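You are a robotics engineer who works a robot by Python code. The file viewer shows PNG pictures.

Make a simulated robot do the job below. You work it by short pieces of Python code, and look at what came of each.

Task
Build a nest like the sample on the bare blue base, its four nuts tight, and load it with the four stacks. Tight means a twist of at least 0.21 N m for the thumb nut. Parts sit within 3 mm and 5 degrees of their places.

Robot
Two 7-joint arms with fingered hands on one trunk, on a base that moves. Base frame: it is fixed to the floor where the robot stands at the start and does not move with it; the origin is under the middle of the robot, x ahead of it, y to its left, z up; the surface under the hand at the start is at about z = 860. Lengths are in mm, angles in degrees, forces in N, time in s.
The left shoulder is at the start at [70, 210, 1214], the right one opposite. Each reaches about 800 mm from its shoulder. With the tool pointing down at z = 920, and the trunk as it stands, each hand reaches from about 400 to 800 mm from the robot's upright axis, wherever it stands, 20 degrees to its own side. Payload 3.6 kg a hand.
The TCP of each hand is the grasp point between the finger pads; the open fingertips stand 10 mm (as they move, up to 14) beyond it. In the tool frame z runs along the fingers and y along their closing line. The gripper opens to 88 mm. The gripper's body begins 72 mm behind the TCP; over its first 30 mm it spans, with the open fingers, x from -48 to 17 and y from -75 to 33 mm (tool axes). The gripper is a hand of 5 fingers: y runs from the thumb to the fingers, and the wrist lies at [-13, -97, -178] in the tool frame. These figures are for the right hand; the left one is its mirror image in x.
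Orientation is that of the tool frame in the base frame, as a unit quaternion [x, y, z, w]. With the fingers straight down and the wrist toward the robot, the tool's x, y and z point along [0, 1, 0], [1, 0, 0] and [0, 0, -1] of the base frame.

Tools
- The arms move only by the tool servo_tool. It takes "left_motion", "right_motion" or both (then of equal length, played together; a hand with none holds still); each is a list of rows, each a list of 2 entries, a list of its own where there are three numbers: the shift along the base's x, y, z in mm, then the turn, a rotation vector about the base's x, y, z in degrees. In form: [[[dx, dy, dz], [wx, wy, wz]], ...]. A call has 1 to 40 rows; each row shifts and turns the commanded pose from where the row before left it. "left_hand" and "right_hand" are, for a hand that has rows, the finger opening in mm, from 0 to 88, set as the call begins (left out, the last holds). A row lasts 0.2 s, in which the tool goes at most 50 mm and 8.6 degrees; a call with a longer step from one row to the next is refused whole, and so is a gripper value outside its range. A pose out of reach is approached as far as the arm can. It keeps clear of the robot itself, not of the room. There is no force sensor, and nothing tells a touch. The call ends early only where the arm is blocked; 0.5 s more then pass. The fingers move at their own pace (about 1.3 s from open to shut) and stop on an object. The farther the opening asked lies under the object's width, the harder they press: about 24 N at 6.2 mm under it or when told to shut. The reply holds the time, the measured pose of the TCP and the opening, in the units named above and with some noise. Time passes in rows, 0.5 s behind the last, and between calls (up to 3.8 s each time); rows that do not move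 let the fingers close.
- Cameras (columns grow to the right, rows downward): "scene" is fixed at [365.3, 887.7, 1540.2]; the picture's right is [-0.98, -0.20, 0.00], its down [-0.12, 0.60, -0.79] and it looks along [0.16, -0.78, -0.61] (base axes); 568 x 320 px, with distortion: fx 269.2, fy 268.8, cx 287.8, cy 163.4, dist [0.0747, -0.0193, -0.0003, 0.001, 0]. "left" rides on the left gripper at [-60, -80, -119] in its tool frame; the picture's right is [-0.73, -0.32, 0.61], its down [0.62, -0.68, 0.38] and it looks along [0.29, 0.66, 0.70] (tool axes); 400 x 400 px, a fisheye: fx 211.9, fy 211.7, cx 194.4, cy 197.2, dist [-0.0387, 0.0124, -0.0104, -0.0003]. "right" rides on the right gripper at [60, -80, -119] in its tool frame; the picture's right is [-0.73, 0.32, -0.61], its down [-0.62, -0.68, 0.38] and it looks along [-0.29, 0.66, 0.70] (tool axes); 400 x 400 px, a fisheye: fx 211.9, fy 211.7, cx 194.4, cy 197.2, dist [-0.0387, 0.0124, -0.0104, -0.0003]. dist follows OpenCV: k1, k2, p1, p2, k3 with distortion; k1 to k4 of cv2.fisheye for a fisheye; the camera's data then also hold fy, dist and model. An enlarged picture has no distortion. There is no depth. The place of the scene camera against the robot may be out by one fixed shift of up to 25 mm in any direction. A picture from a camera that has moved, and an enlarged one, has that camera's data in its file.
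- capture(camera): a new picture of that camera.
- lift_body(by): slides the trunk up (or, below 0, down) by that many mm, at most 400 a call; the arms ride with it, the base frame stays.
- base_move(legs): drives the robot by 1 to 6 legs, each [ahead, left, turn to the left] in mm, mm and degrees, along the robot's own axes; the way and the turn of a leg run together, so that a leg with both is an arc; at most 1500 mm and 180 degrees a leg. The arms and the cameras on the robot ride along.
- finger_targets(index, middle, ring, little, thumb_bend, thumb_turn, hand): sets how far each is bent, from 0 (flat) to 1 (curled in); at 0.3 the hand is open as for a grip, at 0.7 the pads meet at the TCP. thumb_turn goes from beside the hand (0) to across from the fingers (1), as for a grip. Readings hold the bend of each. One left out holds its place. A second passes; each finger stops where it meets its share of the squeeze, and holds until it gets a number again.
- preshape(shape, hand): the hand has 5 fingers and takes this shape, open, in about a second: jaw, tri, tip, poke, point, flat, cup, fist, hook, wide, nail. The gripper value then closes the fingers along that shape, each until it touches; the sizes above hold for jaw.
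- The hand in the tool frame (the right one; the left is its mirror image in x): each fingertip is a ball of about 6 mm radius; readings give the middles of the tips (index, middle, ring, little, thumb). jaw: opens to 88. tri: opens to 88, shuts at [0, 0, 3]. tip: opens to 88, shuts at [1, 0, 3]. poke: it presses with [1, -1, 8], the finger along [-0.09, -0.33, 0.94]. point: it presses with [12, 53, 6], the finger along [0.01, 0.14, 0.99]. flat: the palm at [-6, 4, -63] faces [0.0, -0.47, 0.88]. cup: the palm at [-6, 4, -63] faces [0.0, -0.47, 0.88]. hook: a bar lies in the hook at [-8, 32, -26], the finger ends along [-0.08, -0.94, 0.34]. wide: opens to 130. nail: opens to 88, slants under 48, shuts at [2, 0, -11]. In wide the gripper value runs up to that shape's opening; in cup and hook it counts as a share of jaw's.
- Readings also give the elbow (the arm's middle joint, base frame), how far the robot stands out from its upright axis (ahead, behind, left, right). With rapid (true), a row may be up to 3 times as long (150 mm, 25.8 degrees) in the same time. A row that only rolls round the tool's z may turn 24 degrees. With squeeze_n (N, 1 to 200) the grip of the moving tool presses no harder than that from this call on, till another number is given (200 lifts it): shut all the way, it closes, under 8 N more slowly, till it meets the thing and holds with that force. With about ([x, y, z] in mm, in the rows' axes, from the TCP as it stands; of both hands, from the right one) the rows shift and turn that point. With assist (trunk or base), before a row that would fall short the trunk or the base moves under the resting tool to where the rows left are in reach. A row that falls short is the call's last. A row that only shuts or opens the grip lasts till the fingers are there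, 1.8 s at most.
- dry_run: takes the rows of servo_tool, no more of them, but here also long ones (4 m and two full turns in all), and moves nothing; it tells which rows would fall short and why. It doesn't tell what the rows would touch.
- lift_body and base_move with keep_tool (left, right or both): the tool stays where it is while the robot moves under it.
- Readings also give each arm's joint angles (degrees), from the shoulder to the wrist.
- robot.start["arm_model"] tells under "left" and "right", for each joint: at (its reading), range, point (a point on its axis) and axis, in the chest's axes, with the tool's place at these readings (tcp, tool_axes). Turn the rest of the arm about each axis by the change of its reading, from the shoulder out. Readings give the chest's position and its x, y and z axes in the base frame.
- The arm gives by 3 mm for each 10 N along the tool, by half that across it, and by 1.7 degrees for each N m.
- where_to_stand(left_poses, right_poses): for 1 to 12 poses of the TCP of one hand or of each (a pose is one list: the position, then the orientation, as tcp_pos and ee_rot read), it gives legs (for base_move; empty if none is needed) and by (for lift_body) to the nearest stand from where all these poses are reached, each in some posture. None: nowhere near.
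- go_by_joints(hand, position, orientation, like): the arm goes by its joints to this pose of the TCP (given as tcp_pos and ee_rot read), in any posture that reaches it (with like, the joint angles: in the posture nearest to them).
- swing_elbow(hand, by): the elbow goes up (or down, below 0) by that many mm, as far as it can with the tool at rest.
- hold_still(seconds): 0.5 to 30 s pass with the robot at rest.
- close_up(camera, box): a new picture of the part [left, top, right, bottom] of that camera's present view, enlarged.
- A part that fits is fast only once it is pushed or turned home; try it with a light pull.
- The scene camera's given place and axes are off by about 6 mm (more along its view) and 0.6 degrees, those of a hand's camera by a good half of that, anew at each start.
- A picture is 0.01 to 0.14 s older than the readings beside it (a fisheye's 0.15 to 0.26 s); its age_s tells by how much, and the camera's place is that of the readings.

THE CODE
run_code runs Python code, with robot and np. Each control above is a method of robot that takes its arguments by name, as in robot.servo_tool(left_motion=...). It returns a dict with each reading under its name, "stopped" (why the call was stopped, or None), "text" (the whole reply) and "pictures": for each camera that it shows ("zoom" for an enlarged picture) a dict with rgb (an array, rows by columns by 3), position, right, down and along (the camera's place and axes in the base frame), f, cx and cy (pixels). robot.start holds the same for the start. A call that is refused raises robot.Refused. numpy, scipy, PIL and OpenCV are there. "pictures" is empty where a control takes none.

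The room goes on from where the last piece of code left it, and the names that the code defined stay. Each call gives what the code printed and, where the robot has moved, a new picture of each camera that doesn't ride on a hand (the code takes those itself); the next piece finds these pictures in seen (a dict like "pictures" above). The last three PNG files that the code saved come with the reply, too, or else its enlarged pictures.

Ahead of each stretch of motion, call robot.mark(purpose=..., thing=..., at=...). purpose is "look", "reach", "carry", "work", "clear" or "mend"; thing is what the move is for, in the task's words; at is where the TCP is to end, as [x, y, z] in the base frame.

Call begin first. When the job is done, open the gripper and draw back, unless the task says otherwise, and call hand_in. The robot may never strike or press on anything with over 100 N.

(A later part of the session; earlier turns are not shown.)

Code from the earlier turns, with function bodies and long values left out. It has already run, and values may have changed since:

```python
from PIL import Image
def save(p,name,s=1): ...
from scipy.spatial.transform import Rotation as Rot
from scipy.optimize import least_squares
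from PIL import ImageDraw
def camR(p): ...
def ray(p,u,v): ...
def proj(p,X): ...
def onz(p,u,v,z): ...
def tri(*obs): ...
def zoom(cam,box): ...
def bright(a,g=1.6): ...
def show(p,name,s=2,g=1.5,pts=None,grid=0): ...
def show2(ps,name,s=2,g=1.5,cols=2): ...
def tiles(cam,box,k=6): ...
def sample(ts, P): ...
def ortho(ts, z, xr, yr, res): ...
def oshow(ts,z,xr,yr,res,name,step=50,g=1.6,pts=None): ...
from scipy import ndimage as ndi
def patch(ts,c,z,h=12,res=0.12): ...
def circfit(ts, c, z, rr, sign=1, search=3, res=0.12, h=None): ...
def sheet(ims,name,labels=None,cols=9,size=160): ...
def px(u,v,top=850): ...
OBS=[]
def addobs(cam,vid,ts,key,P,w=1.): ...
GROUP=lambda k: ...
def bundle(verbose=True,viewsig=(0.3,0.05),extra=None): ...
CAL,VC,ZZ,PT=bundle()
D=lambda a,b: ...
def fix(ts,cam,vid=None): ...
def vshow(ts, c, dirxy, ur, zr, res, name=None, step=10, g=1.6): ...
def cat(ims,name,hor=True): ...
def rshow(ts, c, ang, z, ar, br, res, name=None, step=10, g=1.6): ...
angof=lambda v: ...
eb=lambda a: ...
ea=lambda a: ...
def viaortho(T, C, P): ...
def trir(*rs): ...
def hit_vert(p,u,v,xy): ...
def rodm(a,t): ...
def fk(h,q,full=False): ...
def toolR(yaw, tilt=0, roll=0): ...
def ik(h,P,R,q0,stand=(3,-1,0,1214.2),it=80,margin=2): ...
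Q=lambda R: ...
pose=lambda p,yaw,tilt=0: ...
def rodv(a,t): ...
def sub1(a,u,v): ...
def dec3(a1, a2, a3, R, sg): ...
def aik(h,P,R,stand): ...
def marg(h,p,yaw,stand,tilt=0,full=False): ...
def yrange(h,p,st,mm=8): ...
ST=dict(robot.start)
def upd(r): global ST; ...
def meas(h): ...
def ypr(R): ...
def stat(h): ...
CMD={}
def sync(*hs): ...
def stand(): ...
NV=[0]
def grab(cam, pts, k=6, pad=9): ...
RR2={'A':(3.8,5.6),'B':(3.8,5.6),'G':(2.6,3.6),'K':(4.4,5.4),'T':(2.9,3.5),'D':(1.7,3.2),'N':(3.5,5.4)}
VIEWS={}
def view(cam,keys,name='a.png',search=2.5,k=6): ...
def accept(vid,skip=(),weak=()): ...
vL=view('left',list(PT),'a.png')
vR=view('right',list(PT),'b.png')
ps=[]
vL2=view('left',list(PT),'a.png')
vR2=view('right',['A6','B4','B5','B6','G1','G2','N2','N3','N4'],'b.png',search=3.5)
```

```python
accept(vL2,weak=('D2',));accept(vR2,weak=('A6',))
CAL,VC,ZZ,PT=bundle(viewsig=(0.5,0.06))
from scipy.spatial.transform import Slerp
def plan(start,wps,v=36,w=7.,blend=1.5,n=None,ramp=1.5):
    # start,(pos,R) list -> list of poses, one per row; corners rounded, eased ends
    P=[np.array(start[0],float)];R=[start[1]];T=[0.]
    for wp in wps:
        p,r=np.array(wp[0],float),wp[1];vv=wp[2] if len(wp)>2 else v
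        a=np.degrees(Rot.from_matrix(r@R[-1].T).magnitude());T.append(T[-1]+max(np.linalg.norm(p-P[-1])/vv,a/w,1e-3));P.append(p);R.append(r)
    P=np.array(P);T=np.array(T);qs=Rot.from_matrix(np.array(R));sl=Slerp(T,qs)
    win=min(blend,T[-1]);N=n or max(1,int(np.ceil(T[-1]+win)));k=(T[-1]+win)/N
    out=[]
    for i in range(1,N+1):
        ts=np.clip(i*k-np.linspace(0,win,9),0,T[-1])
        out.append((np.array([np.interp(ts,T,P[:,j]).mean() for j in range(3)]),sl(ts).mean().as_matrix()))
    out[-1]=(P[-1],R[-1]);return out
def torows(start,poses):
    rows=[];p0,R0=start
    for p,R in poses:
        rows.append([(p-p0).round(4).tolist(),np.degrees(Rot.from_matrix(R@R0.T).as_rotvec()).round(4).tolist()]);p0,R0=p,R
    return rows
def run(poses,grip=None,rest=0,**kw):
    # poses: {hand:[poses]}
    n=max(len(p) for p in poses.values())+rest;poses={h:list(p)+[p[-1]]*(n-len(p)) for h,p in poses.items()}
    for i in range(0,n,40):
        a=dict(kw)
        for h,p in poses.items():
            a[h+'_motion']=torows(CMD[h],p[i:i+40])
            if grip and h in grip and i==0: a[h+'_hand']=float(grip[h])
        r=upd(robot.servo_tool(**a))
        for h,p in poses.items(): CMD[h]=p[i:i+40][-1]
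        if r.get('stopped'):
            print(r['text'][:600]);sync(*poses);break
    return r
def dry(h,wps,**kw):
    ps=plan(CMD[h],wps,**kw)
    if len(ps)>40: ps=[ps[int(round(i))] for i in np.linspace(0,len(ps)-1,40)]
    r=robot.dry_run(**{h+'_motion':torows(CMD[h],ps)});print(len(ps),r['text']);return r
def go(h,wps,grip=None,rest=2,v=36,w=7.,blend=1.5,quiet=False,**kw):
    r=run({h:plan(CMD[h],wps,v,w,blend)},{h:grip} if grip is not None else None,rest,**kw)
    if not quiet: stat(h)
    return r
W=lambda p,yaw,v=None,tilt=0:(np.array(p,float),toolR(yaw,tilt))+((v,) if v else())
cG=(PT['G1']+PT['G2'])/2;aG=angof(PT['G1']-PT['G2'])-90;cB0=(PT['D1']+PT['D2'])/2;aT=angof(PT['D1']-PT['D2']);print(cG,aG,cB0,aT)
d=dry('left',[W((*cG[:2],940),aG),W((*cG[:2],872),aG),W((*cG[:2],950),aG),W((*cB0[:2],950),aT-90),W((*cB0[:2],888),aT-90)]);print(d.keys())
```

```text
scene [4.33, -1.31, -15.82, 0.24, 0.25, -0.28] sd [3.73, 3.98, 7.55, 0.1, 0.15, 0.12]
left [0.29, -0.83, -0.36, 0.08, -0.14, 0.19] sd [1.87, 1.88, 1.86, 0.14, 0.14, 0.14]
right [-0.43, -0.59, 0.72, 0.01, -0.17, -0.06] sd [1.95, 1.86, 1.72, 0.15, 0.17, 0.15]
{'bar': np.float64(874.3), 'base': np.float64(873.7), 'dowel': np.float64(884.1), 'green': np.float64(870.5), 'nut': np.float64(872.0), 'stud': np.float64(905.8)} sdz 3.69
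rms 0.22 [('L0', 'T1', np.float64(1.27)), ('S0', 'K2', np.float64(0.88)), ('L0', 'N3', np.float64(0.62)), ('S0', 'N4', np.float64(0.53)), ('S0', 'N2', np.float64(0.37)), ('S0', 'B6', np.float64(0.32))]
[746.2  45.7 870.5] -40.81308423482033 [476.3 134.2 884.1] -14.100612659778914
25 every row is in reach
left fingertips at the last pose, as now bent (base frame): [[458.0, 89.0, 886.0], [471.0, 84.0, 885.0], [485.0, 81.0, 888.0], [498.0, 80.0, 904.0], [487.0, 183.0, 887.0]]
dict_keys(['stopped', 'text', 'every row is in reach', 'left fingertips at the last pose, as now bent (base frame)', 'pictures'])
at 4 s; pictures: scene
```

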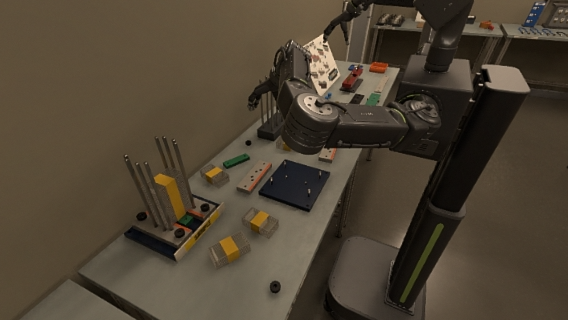

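```python
robot.mark(purpose='reach',thing='green block',at=[746,46,872])
go('left',[W((*cG[:2],935),aG)],grip=54,rest=4)
print(ST['left_fingertips'],ST['chest position'])
v=view('left',list(PT),'a.png',search=3.5)
Image.fromarray(bright(VIEWS[v]['raw'][-1]['rgb'])).resize((800,800),Image.BICUBIC).save('b.png')
```

```text
left t 7.3 tcp [746.5  45.  934.7] ypr [-40.7  -0.    0.3] cmd [746.2  45.7 935. ] [-40.8  -0.    0. ] gap 55.7 q [85.7, 31.7, -102.2, 66.7, 84.2, -38.8, 12.9] elb [471.2, 313.6, 1186.6]
[[-4.8, 33.0, 4.1], [9.0, 33.3, 2.1], [22.5, 33.9, 0.4], [36.2, 35.3, -9.4], [0.0, -33.2, 2.8]] [56.0, 56.5, 1214.9]
L5 ['A3', 'A4', 'A5', 'A6', 'G1', 'G2', 'N2']
at 7 s; pictures: scene, a.png, b.png
```

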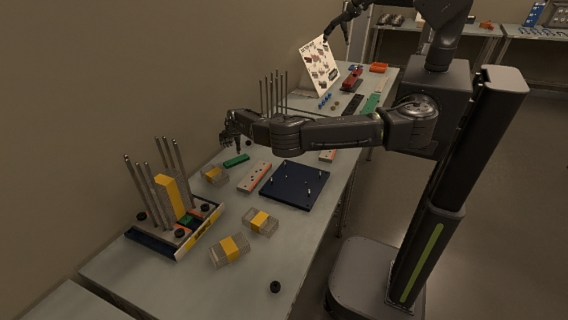

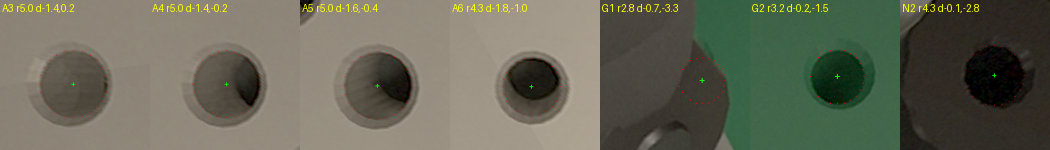

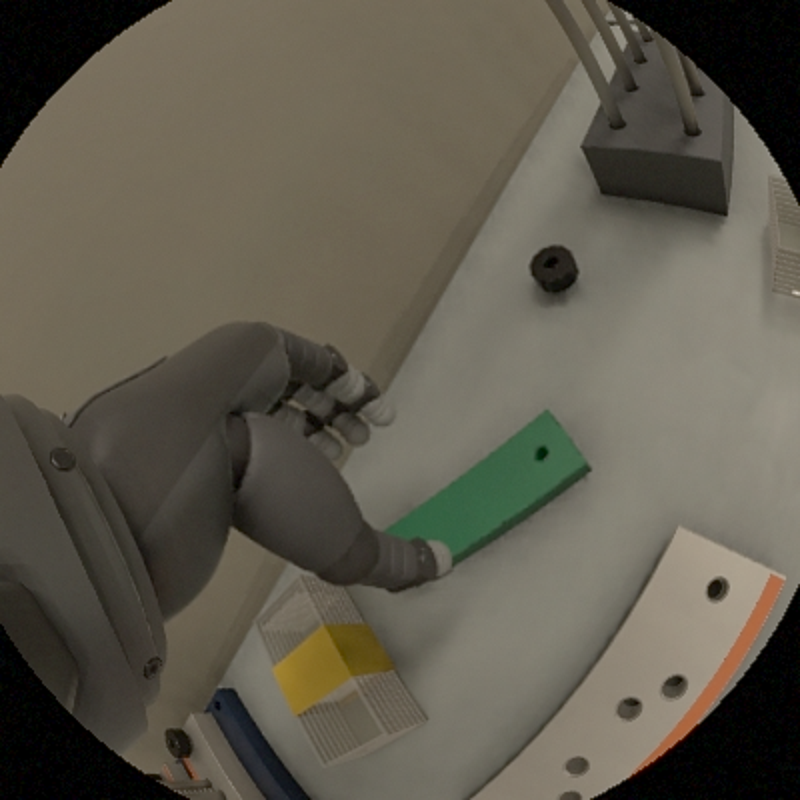

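```python
accept(v,skip=('G1',),weak=('A6',))
CAL,VC,ZZ,PT=bundle(viewsig=(0.5,0.06))
print({k:np.round(x,2).tolist() for k,x in VC.items()})
def tipsw(h):
    p,R=meas(h);return p+np.array(ST[h+'_fingertips'])@R.T
def facing(ts,c,half,res,up=(0,0,1)):
    n=np.array(c)-ts[0]['position'];n/=np.linalg.norm(n);e1=np.cross(n,up);e1/=np.linalg.norm(e1);e2=np.cross(n,e1)
    s=np.arange(-half,half,res);P=np.array(c)+s[None,:,None]*e1+s[:,None,None]*e2
    return sample(ts,P),e1,e2
def tipshow(h,cam,idx=(0,1,2,4),half=14,res=0.1):
    T=tipsw(h);raw,ok=grab(cam,[T[i]+d for i in idx for d in([0,0,0],[0,0,8],[0,0,-8],[8,0,0],[-8,0,0],[0,8,0],[0,-8,0])]);C=fix(raw,cam);ims=[]
    for i in idx:
        a,e1,e2=facing(C,T[i],half,res);im=Image.fromarray(bright(a,1.8));d=ImageDraw.Draw(im);c=half/res;r=6/res
        d.ellipse([c-r,c-r,c+r,c+r],outline=(255,0,0));ims.append(im)
    return ims
cat(tipshow('left','left'),'a.png');cat(tipshow('left','scene'),'b.png')
cG=(PT['G1']+PT['G2'])/2;aG=angof(PT['G1']-PT['G2'])-90;print(cG,aG)
```

```text
scene [6.24, -5.01, -7.03, 0.24, 0.27, -0.28] sd [3.66, 2.89, 3.63, 0.1, 0.15, 0.12]
left [1.6, -1.15, -1.7, 0.1, -0.09, 0.19] sd [1.67, 1.64, 1.85, 0.13, 0.12, 0.14]
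right [-1.53, -1.18, 0.51, -0.02, -0.22, -0.07] sd [1.95, 1.55, 1.74, 0.15, 0.16, 0.15]
{'bar': np.float64(878.4), 'base': np.float64(877.9), 'dowel': np.float64(888.2), 'green': np.float64(874.7), 'nut': np.float64(876.1), 'stud': np.float64(909.7)} sdz 2.4
rms 0.22 [('L0', 'T1', np.float64(1.27)), ('S0', 'K2', np.float64(0.87)), ('S0', 'N4', np.float64(0.62)), ('L0', 'N3', np.float64(0.56)), ('S0', 'N2', np.float64(0.36)), ('L3', 'D2', np.float64(0.32))]
{'L0': [-0.17, 0.33, -0.05, -0.04, -0.01, 0.04], 'L3': [0.22, -0.84, -0.13, 0.05, 0.0, -0.04], 'L5': [0.03, 0.1, 0.11, 0.0, 0.0, 0.01], 'R0': [0.12, -0.03, 0.61, 0.03, 0.03, -0.03], 'R4': [-0.2, -0.02, -0.52, -0.03, -0.04, 0.02]}
[742.   44.2 874.7] -40.7829027322328
at 7 s; pictures: a.png, b.png
```

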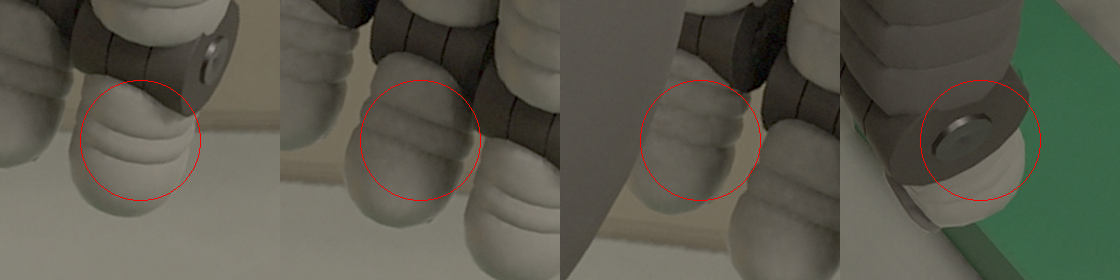

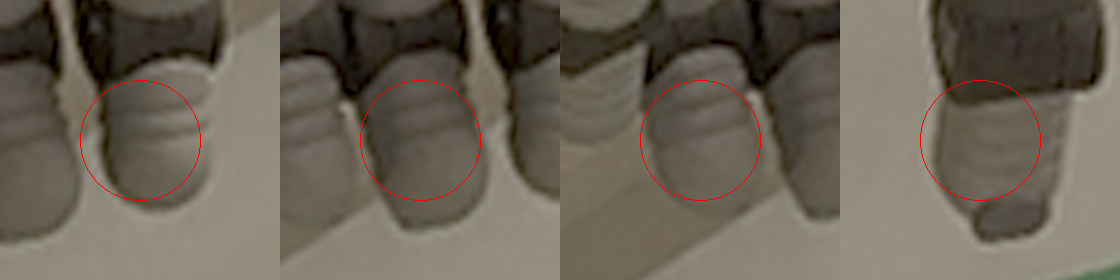

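```python
pG=np.array([*cG[:2],872.5])-2*eb(aG)
go('left',[W(pG,aG,22)],rest=1)
go('left',[W(pG,aG)],grip=0,rest=0,squeeze_n=20)
upd(robot.hold_still(seconds=0.5));stat('left');print(ST['left_fingertips'],ST['left_bend'])
def snap(cam,name,s=2):
    p=robot.capture(camera=cam)['pictures'][cam];im=Image.fromarray(bright(p['rgb'])).resize((int(p['rgb'].shape[1]*s),int(p['rgb'].shape[0]*s)),Image.BICUBIC)
    if name: im.save(name)
    return im
def szoom(c,name,half=60,cam='scene',s=2,pts=None):
    full=fix([robot.capture(camera=cam)['pictures'][cam]],cam)[0];u,v=proj(full,c)[0];Wd,H=(568,320) if cam=='scene' else (400,400)
    d=np.linalg.norm(np.array(c)-full['position']);hh=max(H/12,half*full['f']/d);hw=hh*Wd/H
    x=np.clip(u-hw,0,Wd-2*hw);y=np.clip(v-hh,0,H-2*hh);z=fix([zoom(cam,[x,y,x+2*hw,y+2*hh])],cam)[0];show(z,name,s,pts=pts);return z
snap('left','a.png');szoom(pG,'b.png')
```

```text
left t 8.7 tcp [739.   42.3 872.7] ypr [-40.7  -0.    0.3] cmd [740.7  42.7 872.5] [-40.8  -0.    0. ] gap 55.7 q [79.8, 28.9, -104.2, 62.4, 82.1, -32.4, 13.3] elb [468.1, 298.7, 1156.1]
left t 10.7 tcp [739.   42.5 872.4] ypr [-40.8  -0.    0.3] cmd [740.7  42.7 872.5] [-40.8  -0.    0. ] gap 23.9 q [79.8, 28.9, -104.2, 62.4, 82.0, -32.4, 13.3] elb [471.3, 300.9, 1156.6]
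left t 11.2 tcp [739.1  42.5 872.3] ypr [-40.7  -0.    0.3] cmd [740.7  42.7 872.5] [-40.8  -0.    0. ] gap 23.3 q [79.8, 28.9, -104.2, 62.4, 82.0, -32.4, 13.3] elb [471.3, 300.9, 1156.6]
[[-4.6, 19.2, 2.7], [9.8, 17.3, 2.7], [23.7, 17.2, -0.1], [36.6, 14.4, -9.7], [-1.0, -22.1, 2.5]] [0.58, 0.59, 0.6, 0.65, 0.55, 1.0]
at 11 s; pictures: scene, a.png, b.png
```

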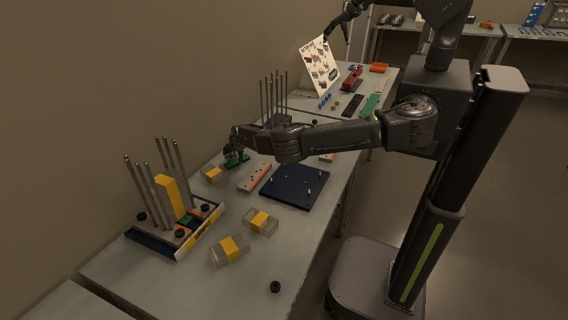

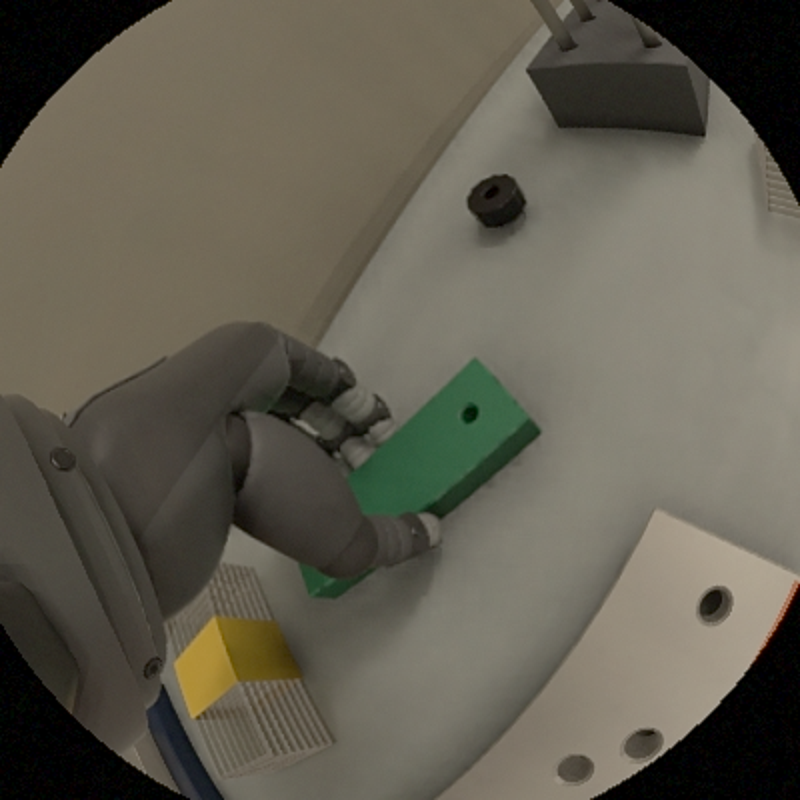

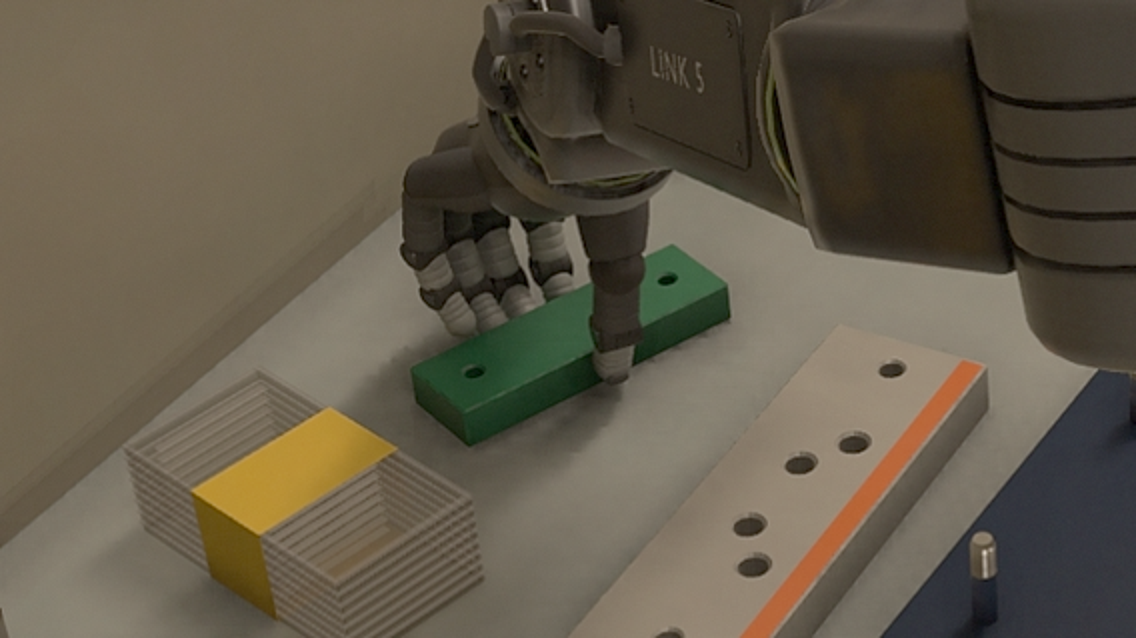

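```python
v=view('left',['A4','A5','A6','N2','G2'],'a.png',search=3.5)
accept(v,skip=('G2',),weak=('A6',))
CAL,VC,ZZ,PT=bundle(viewsig=(0.5,0.06))
def around(c,r=(60,25),ang=0,dz=(0,)):
    return [np.array(c)+a*ea(ang)+b*eb(ang)+[0,0,z] for a in np.linspace(-r[0],r[0],max(2,int(r[0]/6))) for b in np.linspace(-r[1],r[1],max(2,int(r[1]/6))) for z in dz]
def cgrab(cam,pts,k=6,vid=None): return fix(grab(cam,pts,k)[0],cam,vid)
cG=(PT['G1']+PT['G2'])/2
C1=cgrab('left',around(cG,(25,60),aG),k=4);C2=cgrab('scene',around(cG,(25,60),aG))
cat([rshow(C,cG,aG,ZZ['green']+.7,(-35,30),(-70,70),0.13) for C in(C1,C2)],'b.png',False)
```

```text
L6 ['A4', 'A6', 'N2', 'G2']
scene [5.75, -4.05, -9.47, 0.24, 0.27, -0.27] sd [3.62, 2.69, 3.19, 0.1, 0.15, 0.12]
left [1.37, -0.87, -1.46, 0.1, -0.11, 0.19] sd [1.55, 1.5, 1.75, 0.13, 0.12, 0.14]
right [-1.16, -0.89, 0.46, -0.02, -0.21, -0.06] sd [1.83, 1.48, 1.69, 0.15, 0.15, 0.15]
{'bar': np.float64(877.3), 'base': np.float64(876.8), 'dowel': np.float64(887.1), 'green': np.float64(873.6), 'nut': np.float64(874.9), 'stud': np.float64(908.6)} sdz 2.2
rms 0.21 [('L0', 'T1', np.float64(1.27)), ('S0', 'K2', np.float64(0.87)), ('S0', 'N4', np.float64(0.6)), ('L0', 'N3', np.float64(0.58)), ('S0', 'N2', np.float64(0.34)), ('L3', 'D2', np.float64(0.32))]
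at 11 s; pictures: a.png, b.png
```

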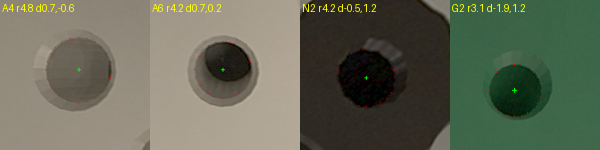

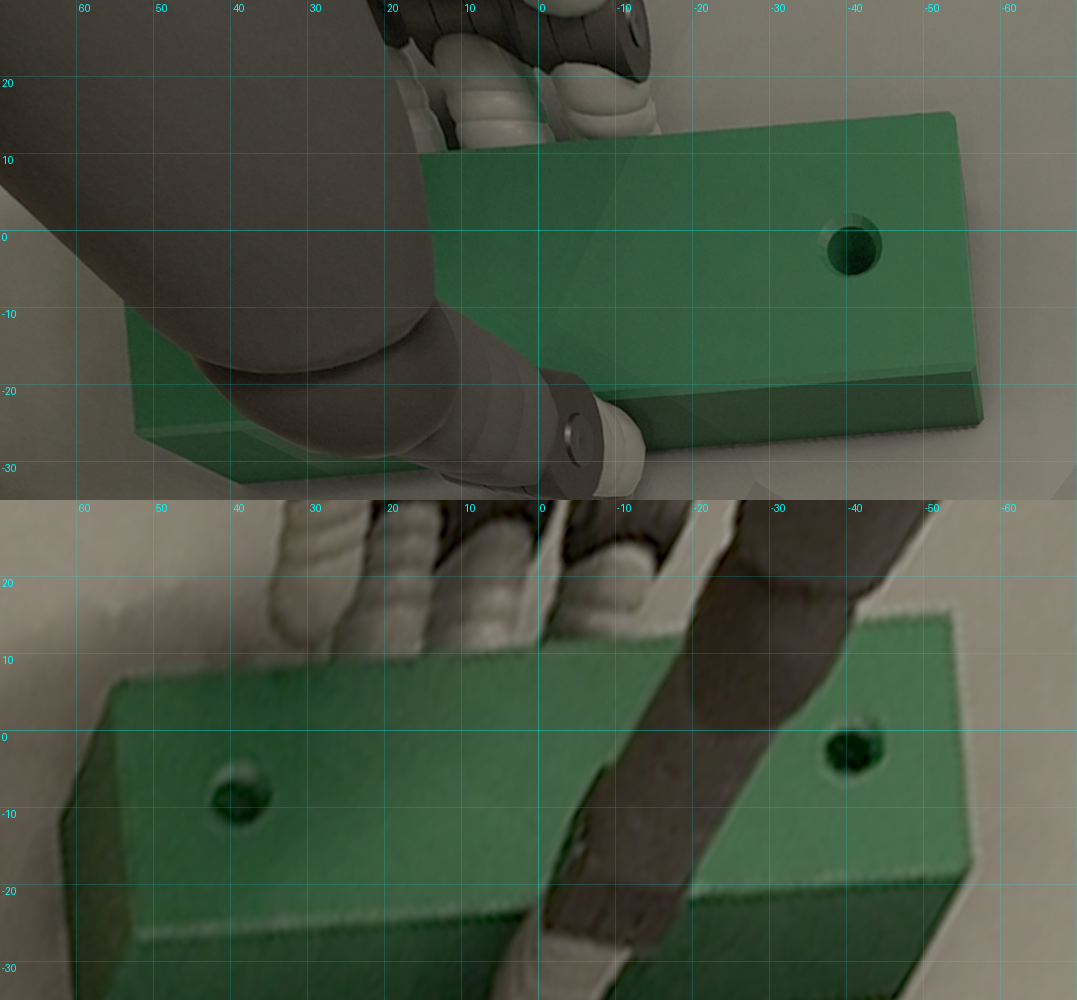

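```python
g1=circfit(C2,cG-8.7*ea(aG)+39*eb(aG),ZZ['green'],(2.6,3.6))[0];g2=circfit(C2,cG-2*ea(aG)-40.5*eb(aG),ZZ['green'],(2.6,3.6))[0];g2l=circfit(C1,cG-2*ea(aG)-40.5*eb(aG),ZZ['green'],(2.6,3.6))[0]
print(g1,g2,g2l)
def frame(c,ang): return (np.array(c,float),rodm(np.array([0,0,1.]),np.radians(ang)))
def inhand(h,F):
    p,R=meas(h);return (R.T@(F[0]-p),R.T@F[1])
def tcpfor(IH,F):
    R=F[1]@IH[1].T;return (F[0]-R@IH[0],R)
def objof(h,IH):
    p,R=meas(h);return (p+R@IH[0],R@IH[1])
Fg=frame((g1+g2)/2+(g2l-g2)+[0,0,.7],angof(g1-g2)-90);IHg=inhand('left',Fg);print(IHg[0],angof(g1-g2)-90)
cB0=(PT['D1']+PT['D2'])/2;aT=angof(PT['D1']-PT['D2'])
hov=tcpfor(IHg,frame((*cB0[:2],ZZ['dowel']+16+9),aT-90));print(hov[0],ypr(hov[1]))
robot.mark(purpose='carry',thing='green block',at=[*hov[0][:2].round(0),890])
p0=CMD['left'][0]
go('left',[W(p0+[0,0,25],aG,16),W(p0+[-15,5,80],aG-5),(hov[0]+[15,-5,45],toolR(ypr(hov[1])[0]+4)),(hov[0]+[0,0,20],hov[1],22),(hov[0],hov[1],14)],rest=4)
print(ST['left_fingertips'])
v=view('left',['K1','K2','K3','K4','T1','T2','T3','T4','A1','A2','A3','A4','A5','A6','B1','B2','B3','B4','B5','B6'],'a.png',search=3.5)
snap('left','b.png');szoom(hov[0],'c.png',90)
```

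```text
[762.1  79.6 873.6] [715.   15.  873.6] [715.   15.2 873.6]
[ 3.5 -3.7 -2. ] -36.06842787993563
[470.6 130.1 910.1] [-108.8   -0.     0.3]
left t 15.4 tcp [467.9 132.6 910. ] ypr [-108.8    0.2    0. ] cmd [470.6 130.1 910.1] [-108.8   -0.     0.3] gap 22.6 q [77.4, 65.1, -99.9, 117.1, 106.6, -48.1, -56.5] elb [383.5, 467.4, 1177.9]
[[-3.6, 19.3, 4.2], [9.3, 17.8, 3.5], [23.7, 17.2, -0.1], [36.6, 14.4, -9.7], [0.2, -22.2, 2.4]]
L7 ['K1', 'K2', 'K3', 'K4', 'T1', 'T2', 'T3', 'T4', 'A2', 'A3', 'A4', 'A5', 'A6', 'B1', 'B2', 'B3', 'B4', 'B5', 'B6']
at 15 s; pictures: scene, a.png, b.png, c.png
```

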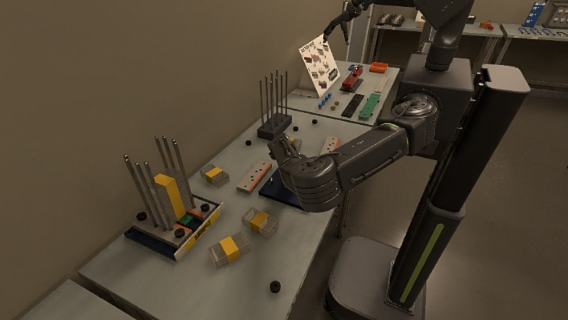

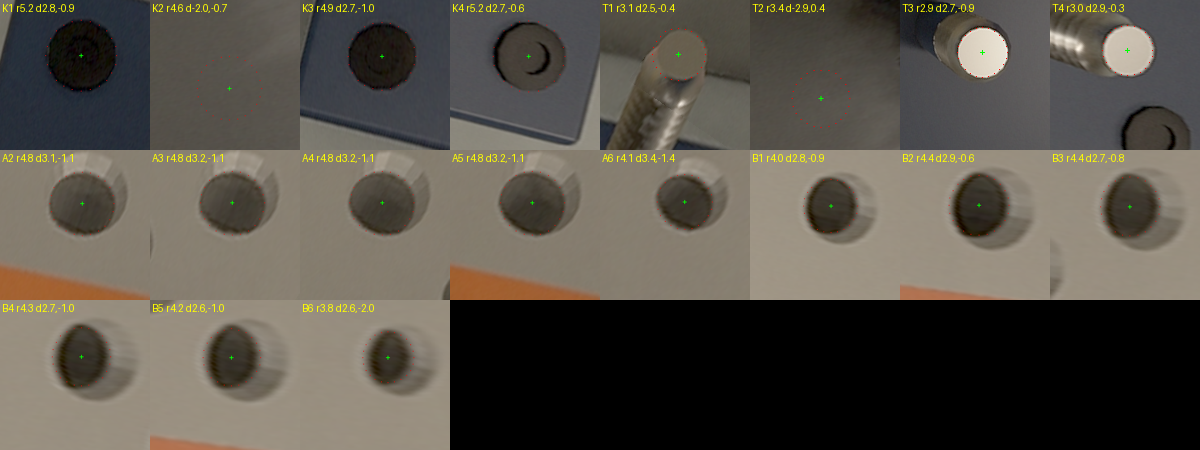

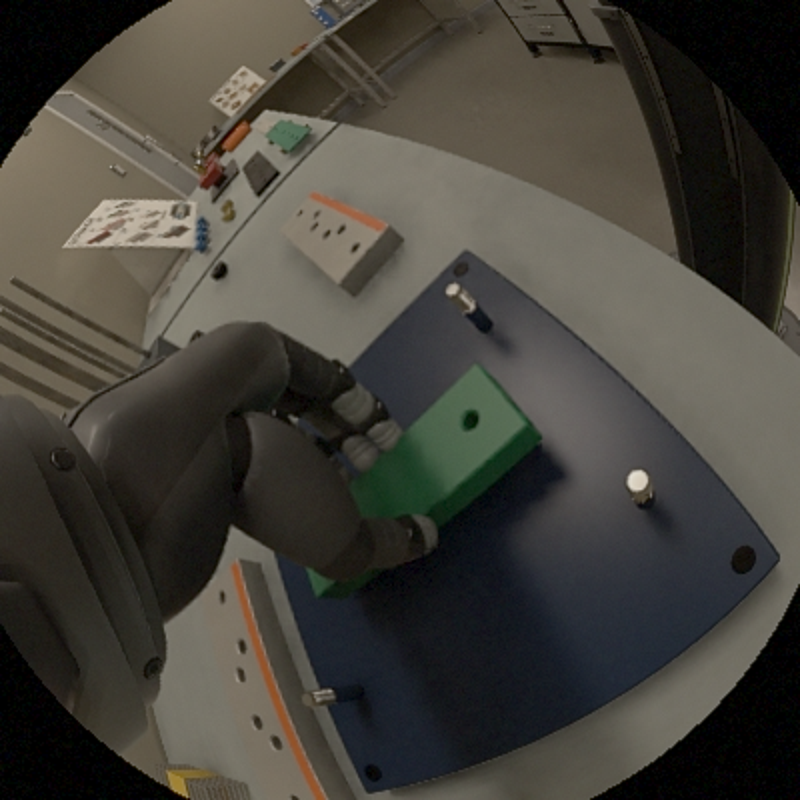

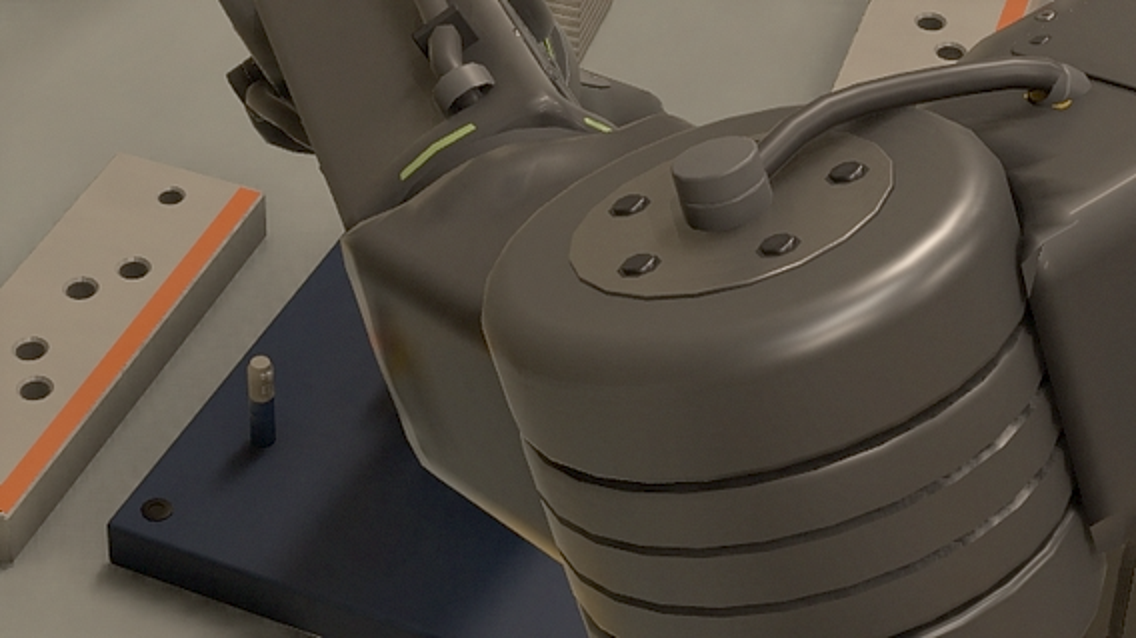

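```python
accept(v,skip=('K2','T2'),weak=('B1','B2','B3','B4','B5','B6','A2','A3','A4','A5','A6','T1'))
CAL,VC,ZZ,PT=bundle(viewsig=(0.5,0.06));print({k:np.round(x,2).tolist() for k,x in VC.items()})
def vcam(ts,c,hw,hh,res,up=(0,0,1)):
    o=np.array(ts[0]['position']);n=np.array(c)-o;D=np.linalg.norm(n);n/=D;e1=np.cross(n,up);e1/=np.linalg.norm(e1);e2=np.cross(n,e1)
    su=np.arange(-hw,hw,res);sv=np.arange(-hh,hh,res);P=np.array(c)+su[None,:,None]*e1+sv[:,None,None]*e2
    return dict(rgb=sample(ts,P),position=o,right=e1,down=e2,along=n,f=D/res,cx=hw/res,cy=hh/res)
def seg(a,b,n=12): return np.linspace(np.array(a,float),np.array(b,float),n)
def circ(c,r,a0=0,a1=360,n=24):
    t=np.radians(np.linspace(a0,a1,n,endpoint=(a1-a0)<360));return np.array(c,float)+r*np.c_[np.cos(t),np.sin(t),0*t]
def moveF(F,x): return (F[0]+x[:3],Rot.from_rotvec(np.radians(x[3:6])).as_matrix()@F[1])
def edgefit(views,F,prior=(3,3,3,3,3,3),searches=(2.5,1.2,.6),name=None,sig=.12):
    # views: list of (picture, channel image, curves[(pts, polarity)]) ; polarity +1: channel rises to the left of travel (in picture), 0 any
    x=np.zeros(6)
    for sr in searches:
        M=[]
        for p,ch,curves in views:
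            mm=np.linalg.norm(F[0]-p['position'])/p['f'];g=ndi.gaussian_filter(ch,max(1,.15/mm))
            for pts,pol in curves:
                Fx=moveF(F,x);uv=proj(p,Fx[0]+pts@Fx[1].T);t=np.gradient(uv,axis=0);t/=np.linalg.norm(t,axis=1)[:,None];n=np.c_[t[:,1],-t[:,0]]
                s=np.arange(-sr/mm,sr/mm,.25)
                for P_,u,nn in zip(pts,uv,n):
                    q=u+s[:,None]*nn;d=np.gradient(ndi.map_coordinates(g,[q[:,1],q[:,0]],order=3 if 0 else 1,mode='nearest'));d=ndi.gaussian_filter1d(d,3);d=d*pol if pol else np.abs(d)
                    i=d.argmax();M.append((p,P_,q[i],nn,mm))
        def res(x):
            Fx=moveF(F,x);return np.r_[[((proj(p,Fx[0]+Fx[1]@P_)[0]-q)@nn)*mm/sig for p,P_,q,nn,mm in M],x/np.array(prior)*2]
        s_=least_squares(res,x,loss='soft_l1');x=s_.x
    e=res(x)[:-6]*sig;print('fit',np.round(x,2).tolist(),'med',np.median(np.abs(e)).round(2),'rms',e.std().round(2))
    Fx=moveF(F,x)
    if name:
        ims=[]
        for p,ch,curves in views:
            im=Image.fromarray(bright(p['rgb'],1.7));d=ImageDraw.Draw(im)
            for pp,P_,q,nn,mm in M:
                if pp is p:
                    u=proj(p,Fx[0]+Fx[1]@P_)[0];d.ellipse([u[0]-1.5,u[1]-1.5,u[0]+1.5,u[1]+1.5],fill=(255,0,0));d.point(tuple(q),fill=(255,255,0))
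            ims.append(im)
        cat(ims,name,False)
    return Fx
def fypr(F):
    e=Rot.from_matrix(F[1]).as_euler('ZYX',degrees=True);return np.round(e,2).tolist()
# object frame of green: x across (toward fingers), y along, origin top middle
def green_curves():
    b=.5
    return [(seg((17-b*0,-52,-b),(17-b*0,2,-b),16),0),(seg((14,-54.8,0),(-14,-54.8,0),10),0),(seg((-17+b,-52,-16),(-17+b,-22,-16),10),0),(seg((-17+b,44,-16),(-17+b,52,-16),4),0),(seg((-17,55-b,-14),(-17,55-b,-3),5),0),(seg((-15,55-b,0),(-6,55-b,0),4),0),(seg((-17+b,-55,-14),(-17+b,-55,-3),5),0)]
def gch(p):
    a=p['rgb'];return (a[...,1]-np.maximum(a[...,0],a[...,2]))/(a.sum(2)+15)
P1=vcam(C1,Fg[0],70,50,.13,up=ea(aG)+[0,0,1]);F1=edgefit([(P1,gch(P1),green_curves())],Fg,name='a.png');print(F1[0],fypr(F1))
Fn=objof('left',IHg);C3=cgrab('left',around(Fn[0],(25,60),aT-90,(0,-16)),k=4,vid=v)
P3=vcam(C3,Fn[0],70,50,.13,up=ea(aT-90)+[0,0,1]);F3=edgefit([(P3,gch(P3),green_curves())],Fn,name='b.png');print(F3[0],fypr(F3))
```

```text
scene [3.81, -4.74, -6.87, 0.27, 0.37, -0.2] sd [1.93, 2.27, 1.95, 0.09, 0.11, 0.08]
left [1.67, -2.37, -1.04, 0.19, -0.02, 0.23] sd [1.28, 0.89, 1.42, 0.09, 0.08, 0.1]
right [-0.63, -0.67, 0.75, -0.1, -0.16, -0.01] sd [1.66, 1.36, 1.68, 0.13, 0.14, 0.12]
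{'bar': np.float64(877.6), 'base': np.float64(877.0), 'dowel': np.float64(887.3), 'green': np.float64(873.9), 'nut': np.float64(875.3), 'stud': np.float64(908.8)} sdz 2.06
rms 0.22 [('L0', 'T1', np.float64(1.25)), ('S0', 'K2', np.float64(0.9)), ('S0', 'N4', np.float64(0.69)), ('L0', 'N3', np.float64(0.49)), ('L3', 'N3', np.float64(0.4)), ('S0', 'N2', np.float64(0.37))]
{'L0': [0.02, 0.62, -0.05, -0.06, -0.0, 0.07], 'L3': [0.32, -0.57, -0.02, 0.05, -0.0, -0.03], 'L5': [-0.11, 0.19, 0.82, 0.0, -0.01, 0.01], 'L6': [-0.15, -0.13, -0.27, -0.0, -0.01, -0.01], 'L7': [0.03, -0.15, -0.18, 0.01, 0.02, -0.01], 'R0': [0.14, 0.02, 0.58, 0.02, 0.03, -0.03], 'R4': [-0.17, -0.05, -0.47, -0.03, -0.04, 0.02]}
fit [0.03, -0.29, -0.0, 0.23, -0.28, 0.01] med 0.04 rms 0.09
[738.6  47.2 874.3] [-36.06, -0.09, 0.35]
fit [-1.13, -1.72, 0.53, 9.77, -0.86, -1.05] med 0.11 rms 0.34
[471.3 133.3 912.5] [-105.3, 9.45, -1.89]
at 15 s; pictures: a.png, b.png
```

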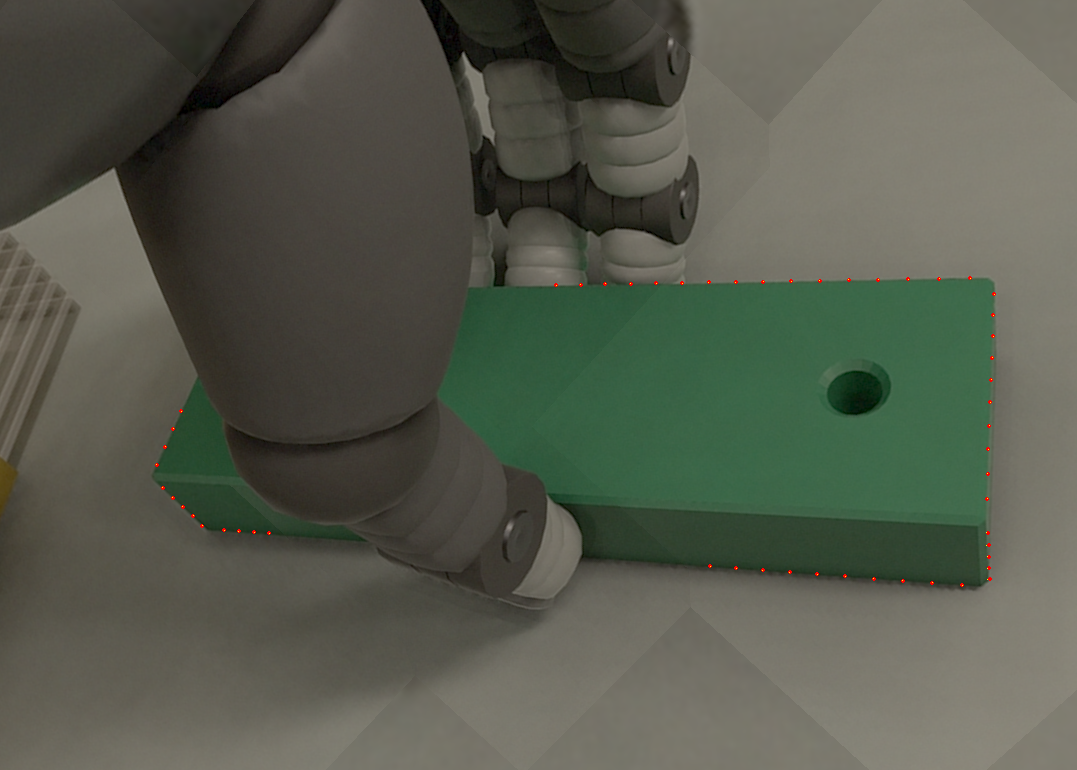

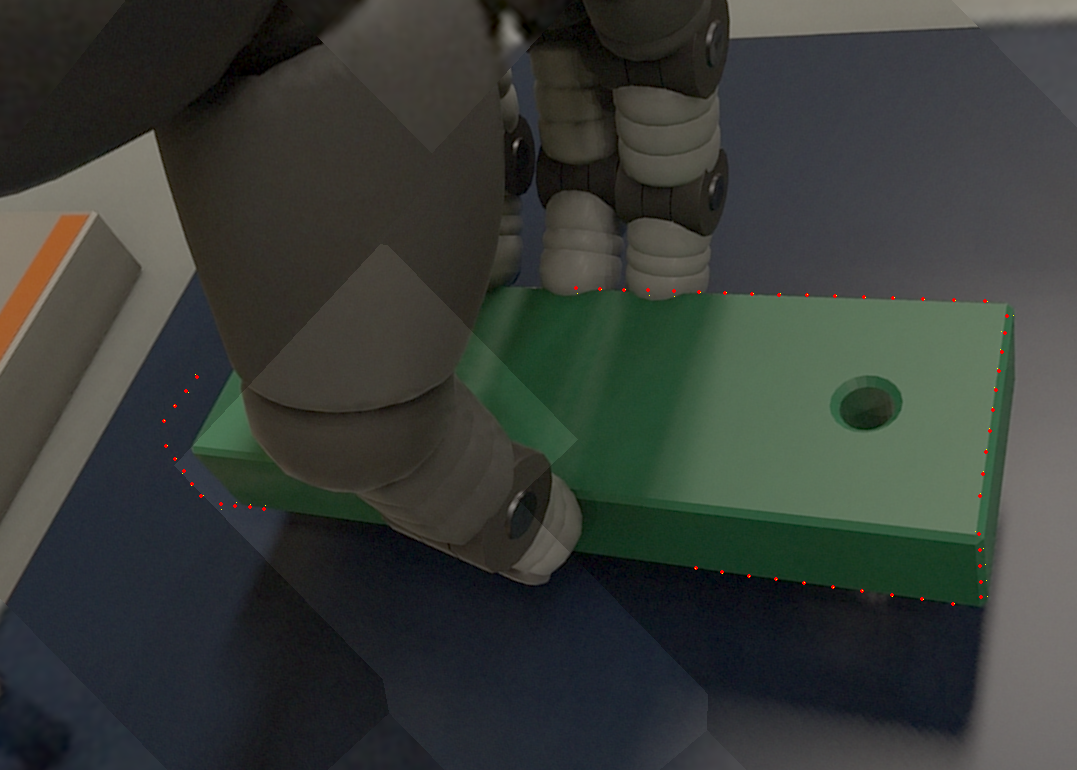

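```python
def pnp(p,M,uv,F,prior=None):
    M=np.array(M,float);uv=np.array(uv,float)
    def res(x):
        Fx=moveF(F,x);r=(proj(p,Fx[0]+M@Fx[1].T)-uv).ravel()
        return r if prior is None else np.r_[r,x/np.array(prior)]
    s=least_squares(res,np.zeros(6));print('pnp px',np.round(s.fun,1).tolist());return moveF(F,s.x)
def toobj(p,F,u,v,z):
    o,d=ray(p,u,v);o=F[1].T@(o-F[0]);d=F[1].T@d;return o+d*(z-o[2])/d[2]
uv1=[(990,280),(980,514),(156,474),(855,387),(984,586),(204,528)];zs=[0,0,0,0,-15.7,-15.7]
Mg=[toobj(P1,F1,*u,z) for u,z in zip(uv1,zs)];print(np.array(Mg))
F3=pnp(P3,Mg,[(1006,305),(975,534),(196,446),(866,403),(984,604),(228,503)],Fn);print(F3[0],fypr(F3))
def green_curves():
    return [(seg((16.5,-52,0),(16.5,-18,0),12),0),(seg((14,-54.4,0),(-14,-54.4,0),10),0),(seg((-16.5,-52,-16),(-16.5,-18,-16),12),0),(seg((-16.5,34,-16),(-16.5,52,-16),6),0),(seg((-17,54.5,-14),(-17,54.5,-3),5),0),(seg((-15,54.5,0),(-4,54.5,0),5),0),(circ((0,-40.2,0),4.1),0)]
F3=edgefit([(P3,gch(P3),green_curves())],F3,searches=(.7,.4),name='b.png');print(F3[0],fypr(F3))
print('in hand',inhand('left',F3)[0],meas('left')[0],ST['left_bend'])
```

```text
[[ 16.2 -54.3  -0. ]
 [-15.9 -54.2   0. ]
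 [-16.5  53.9  -0. ]
 [  0.2 -39.9   0. ]
 [-16.5 -54.4 -15.7]
 [-16.5  55.5 -15.7]]
pnp px [0.2, 1.3, 2.7, -1.5, -5.4, 0.7, -0.2, -0.4, -2.9, 0.8, 5.8, -0.7]
[470.6 131.5 907.4] [-104.59, 1.13, -0.82]
fit [0.14, 0.47, 0.85, 0.96, 1.48, -0.97] med 0.07 rms 0.11
[470.8 132.  908.3] [-105.6, 1.66, -2.5]
in hand [ 2.9 -0.3  1.7] [467.9 132.6 910. ] [0.58, 0.59, 0.6, 0.65, 0.55, 1.0]
at 15 s; pictures: b.png
```

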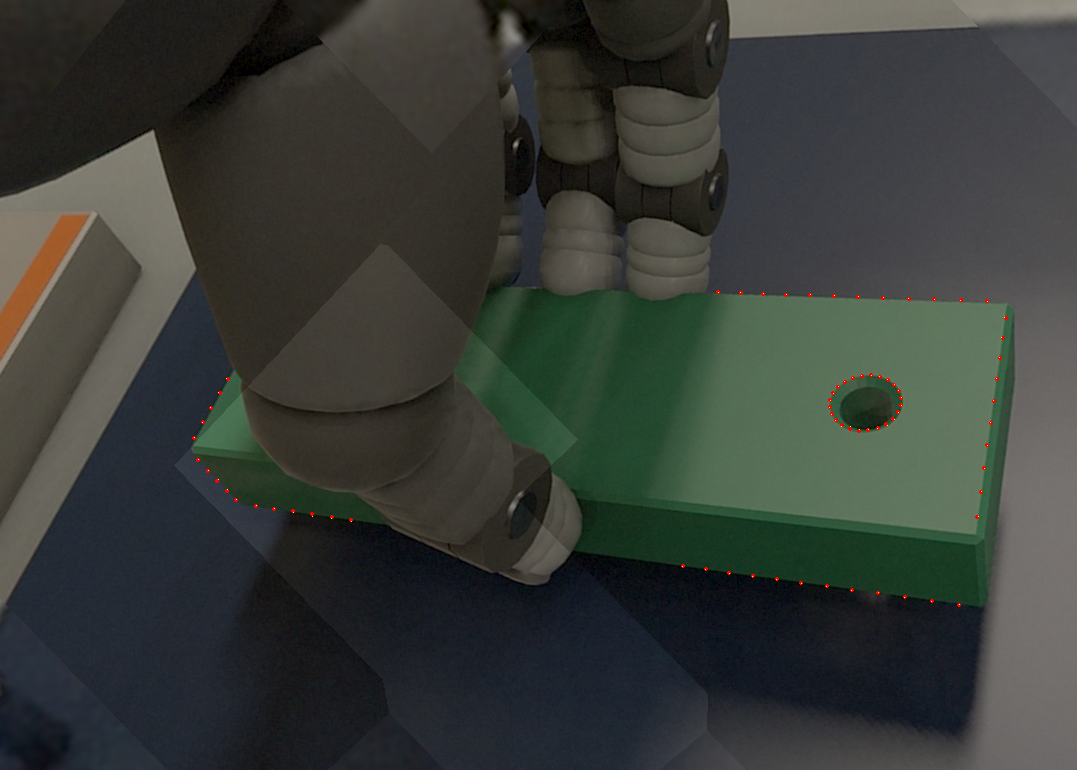

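```python
def lum(p): return np.log(p['rgb'].mean(2)+6)
def gcurves(b=.9,end=True):
    hw,hl,H=17,55,16
    A=[(seg((hw,-52,-b),(hw,-18,-b),12),0),(seg((-hw,-52,-H+b),(-hw,-18,-H+b),12),0),(seg((-hw,34,-H+b),(-hw,52,-H+b),6),0),(seg((-hw,hl-b,-14),(-hw,hl-b,-3),5),0),(seg((-15,hl-b,0),(-4,hl-b,0),5),0)]
    B=[(seg((14,-hl+b,0),(-14,-hl+b,0),10),0),(seg((-hw+b,-52,0),(-hw+b,-20,0),10),0),(seg((-hw+b,46,0),(-hw+b,53,0),4),0),(circ((0,-40.1,0),4.1),0)]
    if end: A+=[(seg((14,-hl,-H+b),(-14,-hl,-H+b),10),0),(seg((hw-b,-hl,-2),(hw-b,-hl,-14),5),0)]
    return A,B
A,B=gcurves(end=False)
F1=edgefit([(P1,gch(P1),A+[(seg((14,-55,-.9),(-14,-55,-.9),10),0)]),(P1,lum(P1),B[1:3])],F1,searches=(.5,.4),name='a.png');print(F1[0],fypr(F1))
A,B=gcurves()
F3=edgefit([(P3,gch(P3),A),(P3,lum(P3),B)],F3,searches=(.6,.4,.3),name='b.png');print(F3[0],fypr(F3))
cB0=(PT['D1']+PT['D2'])/2;aT=angof(PT['D1']-PT['D2']);print(cB0,aT,PT['D1'],PT['D2'],[F3[0]+F3[1]@[0,s*40.1,-16] for s in(1,-1)])
print(toobj(P1,F1,855,387,0))
```

```text
fit [-0.12, 0.28, 0.48, -0.38, -0.21, -0.05] med 0.02 rms 0.06
[738.5  47.5 874.8] [-36.11, -0.48, 0.17]
fit [-0.04, 0.16, 0.21, -1.16, -0.33, 0.41] med 0.09 rms 0.16
[470.7 132.1 908.5] [-105.18, 0.64, -1.88]
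[475.8 131.  887.3] -14.248679430613057 [514.6 121.2 887.3] [437.1 140.9 887.3] [array([508.9, 121.9, 891.2]), array([431.6, 142.9, 893.8])]
[  0.1 -40.1   0. ]
at 15 s; pictures: a.png, b.png
```

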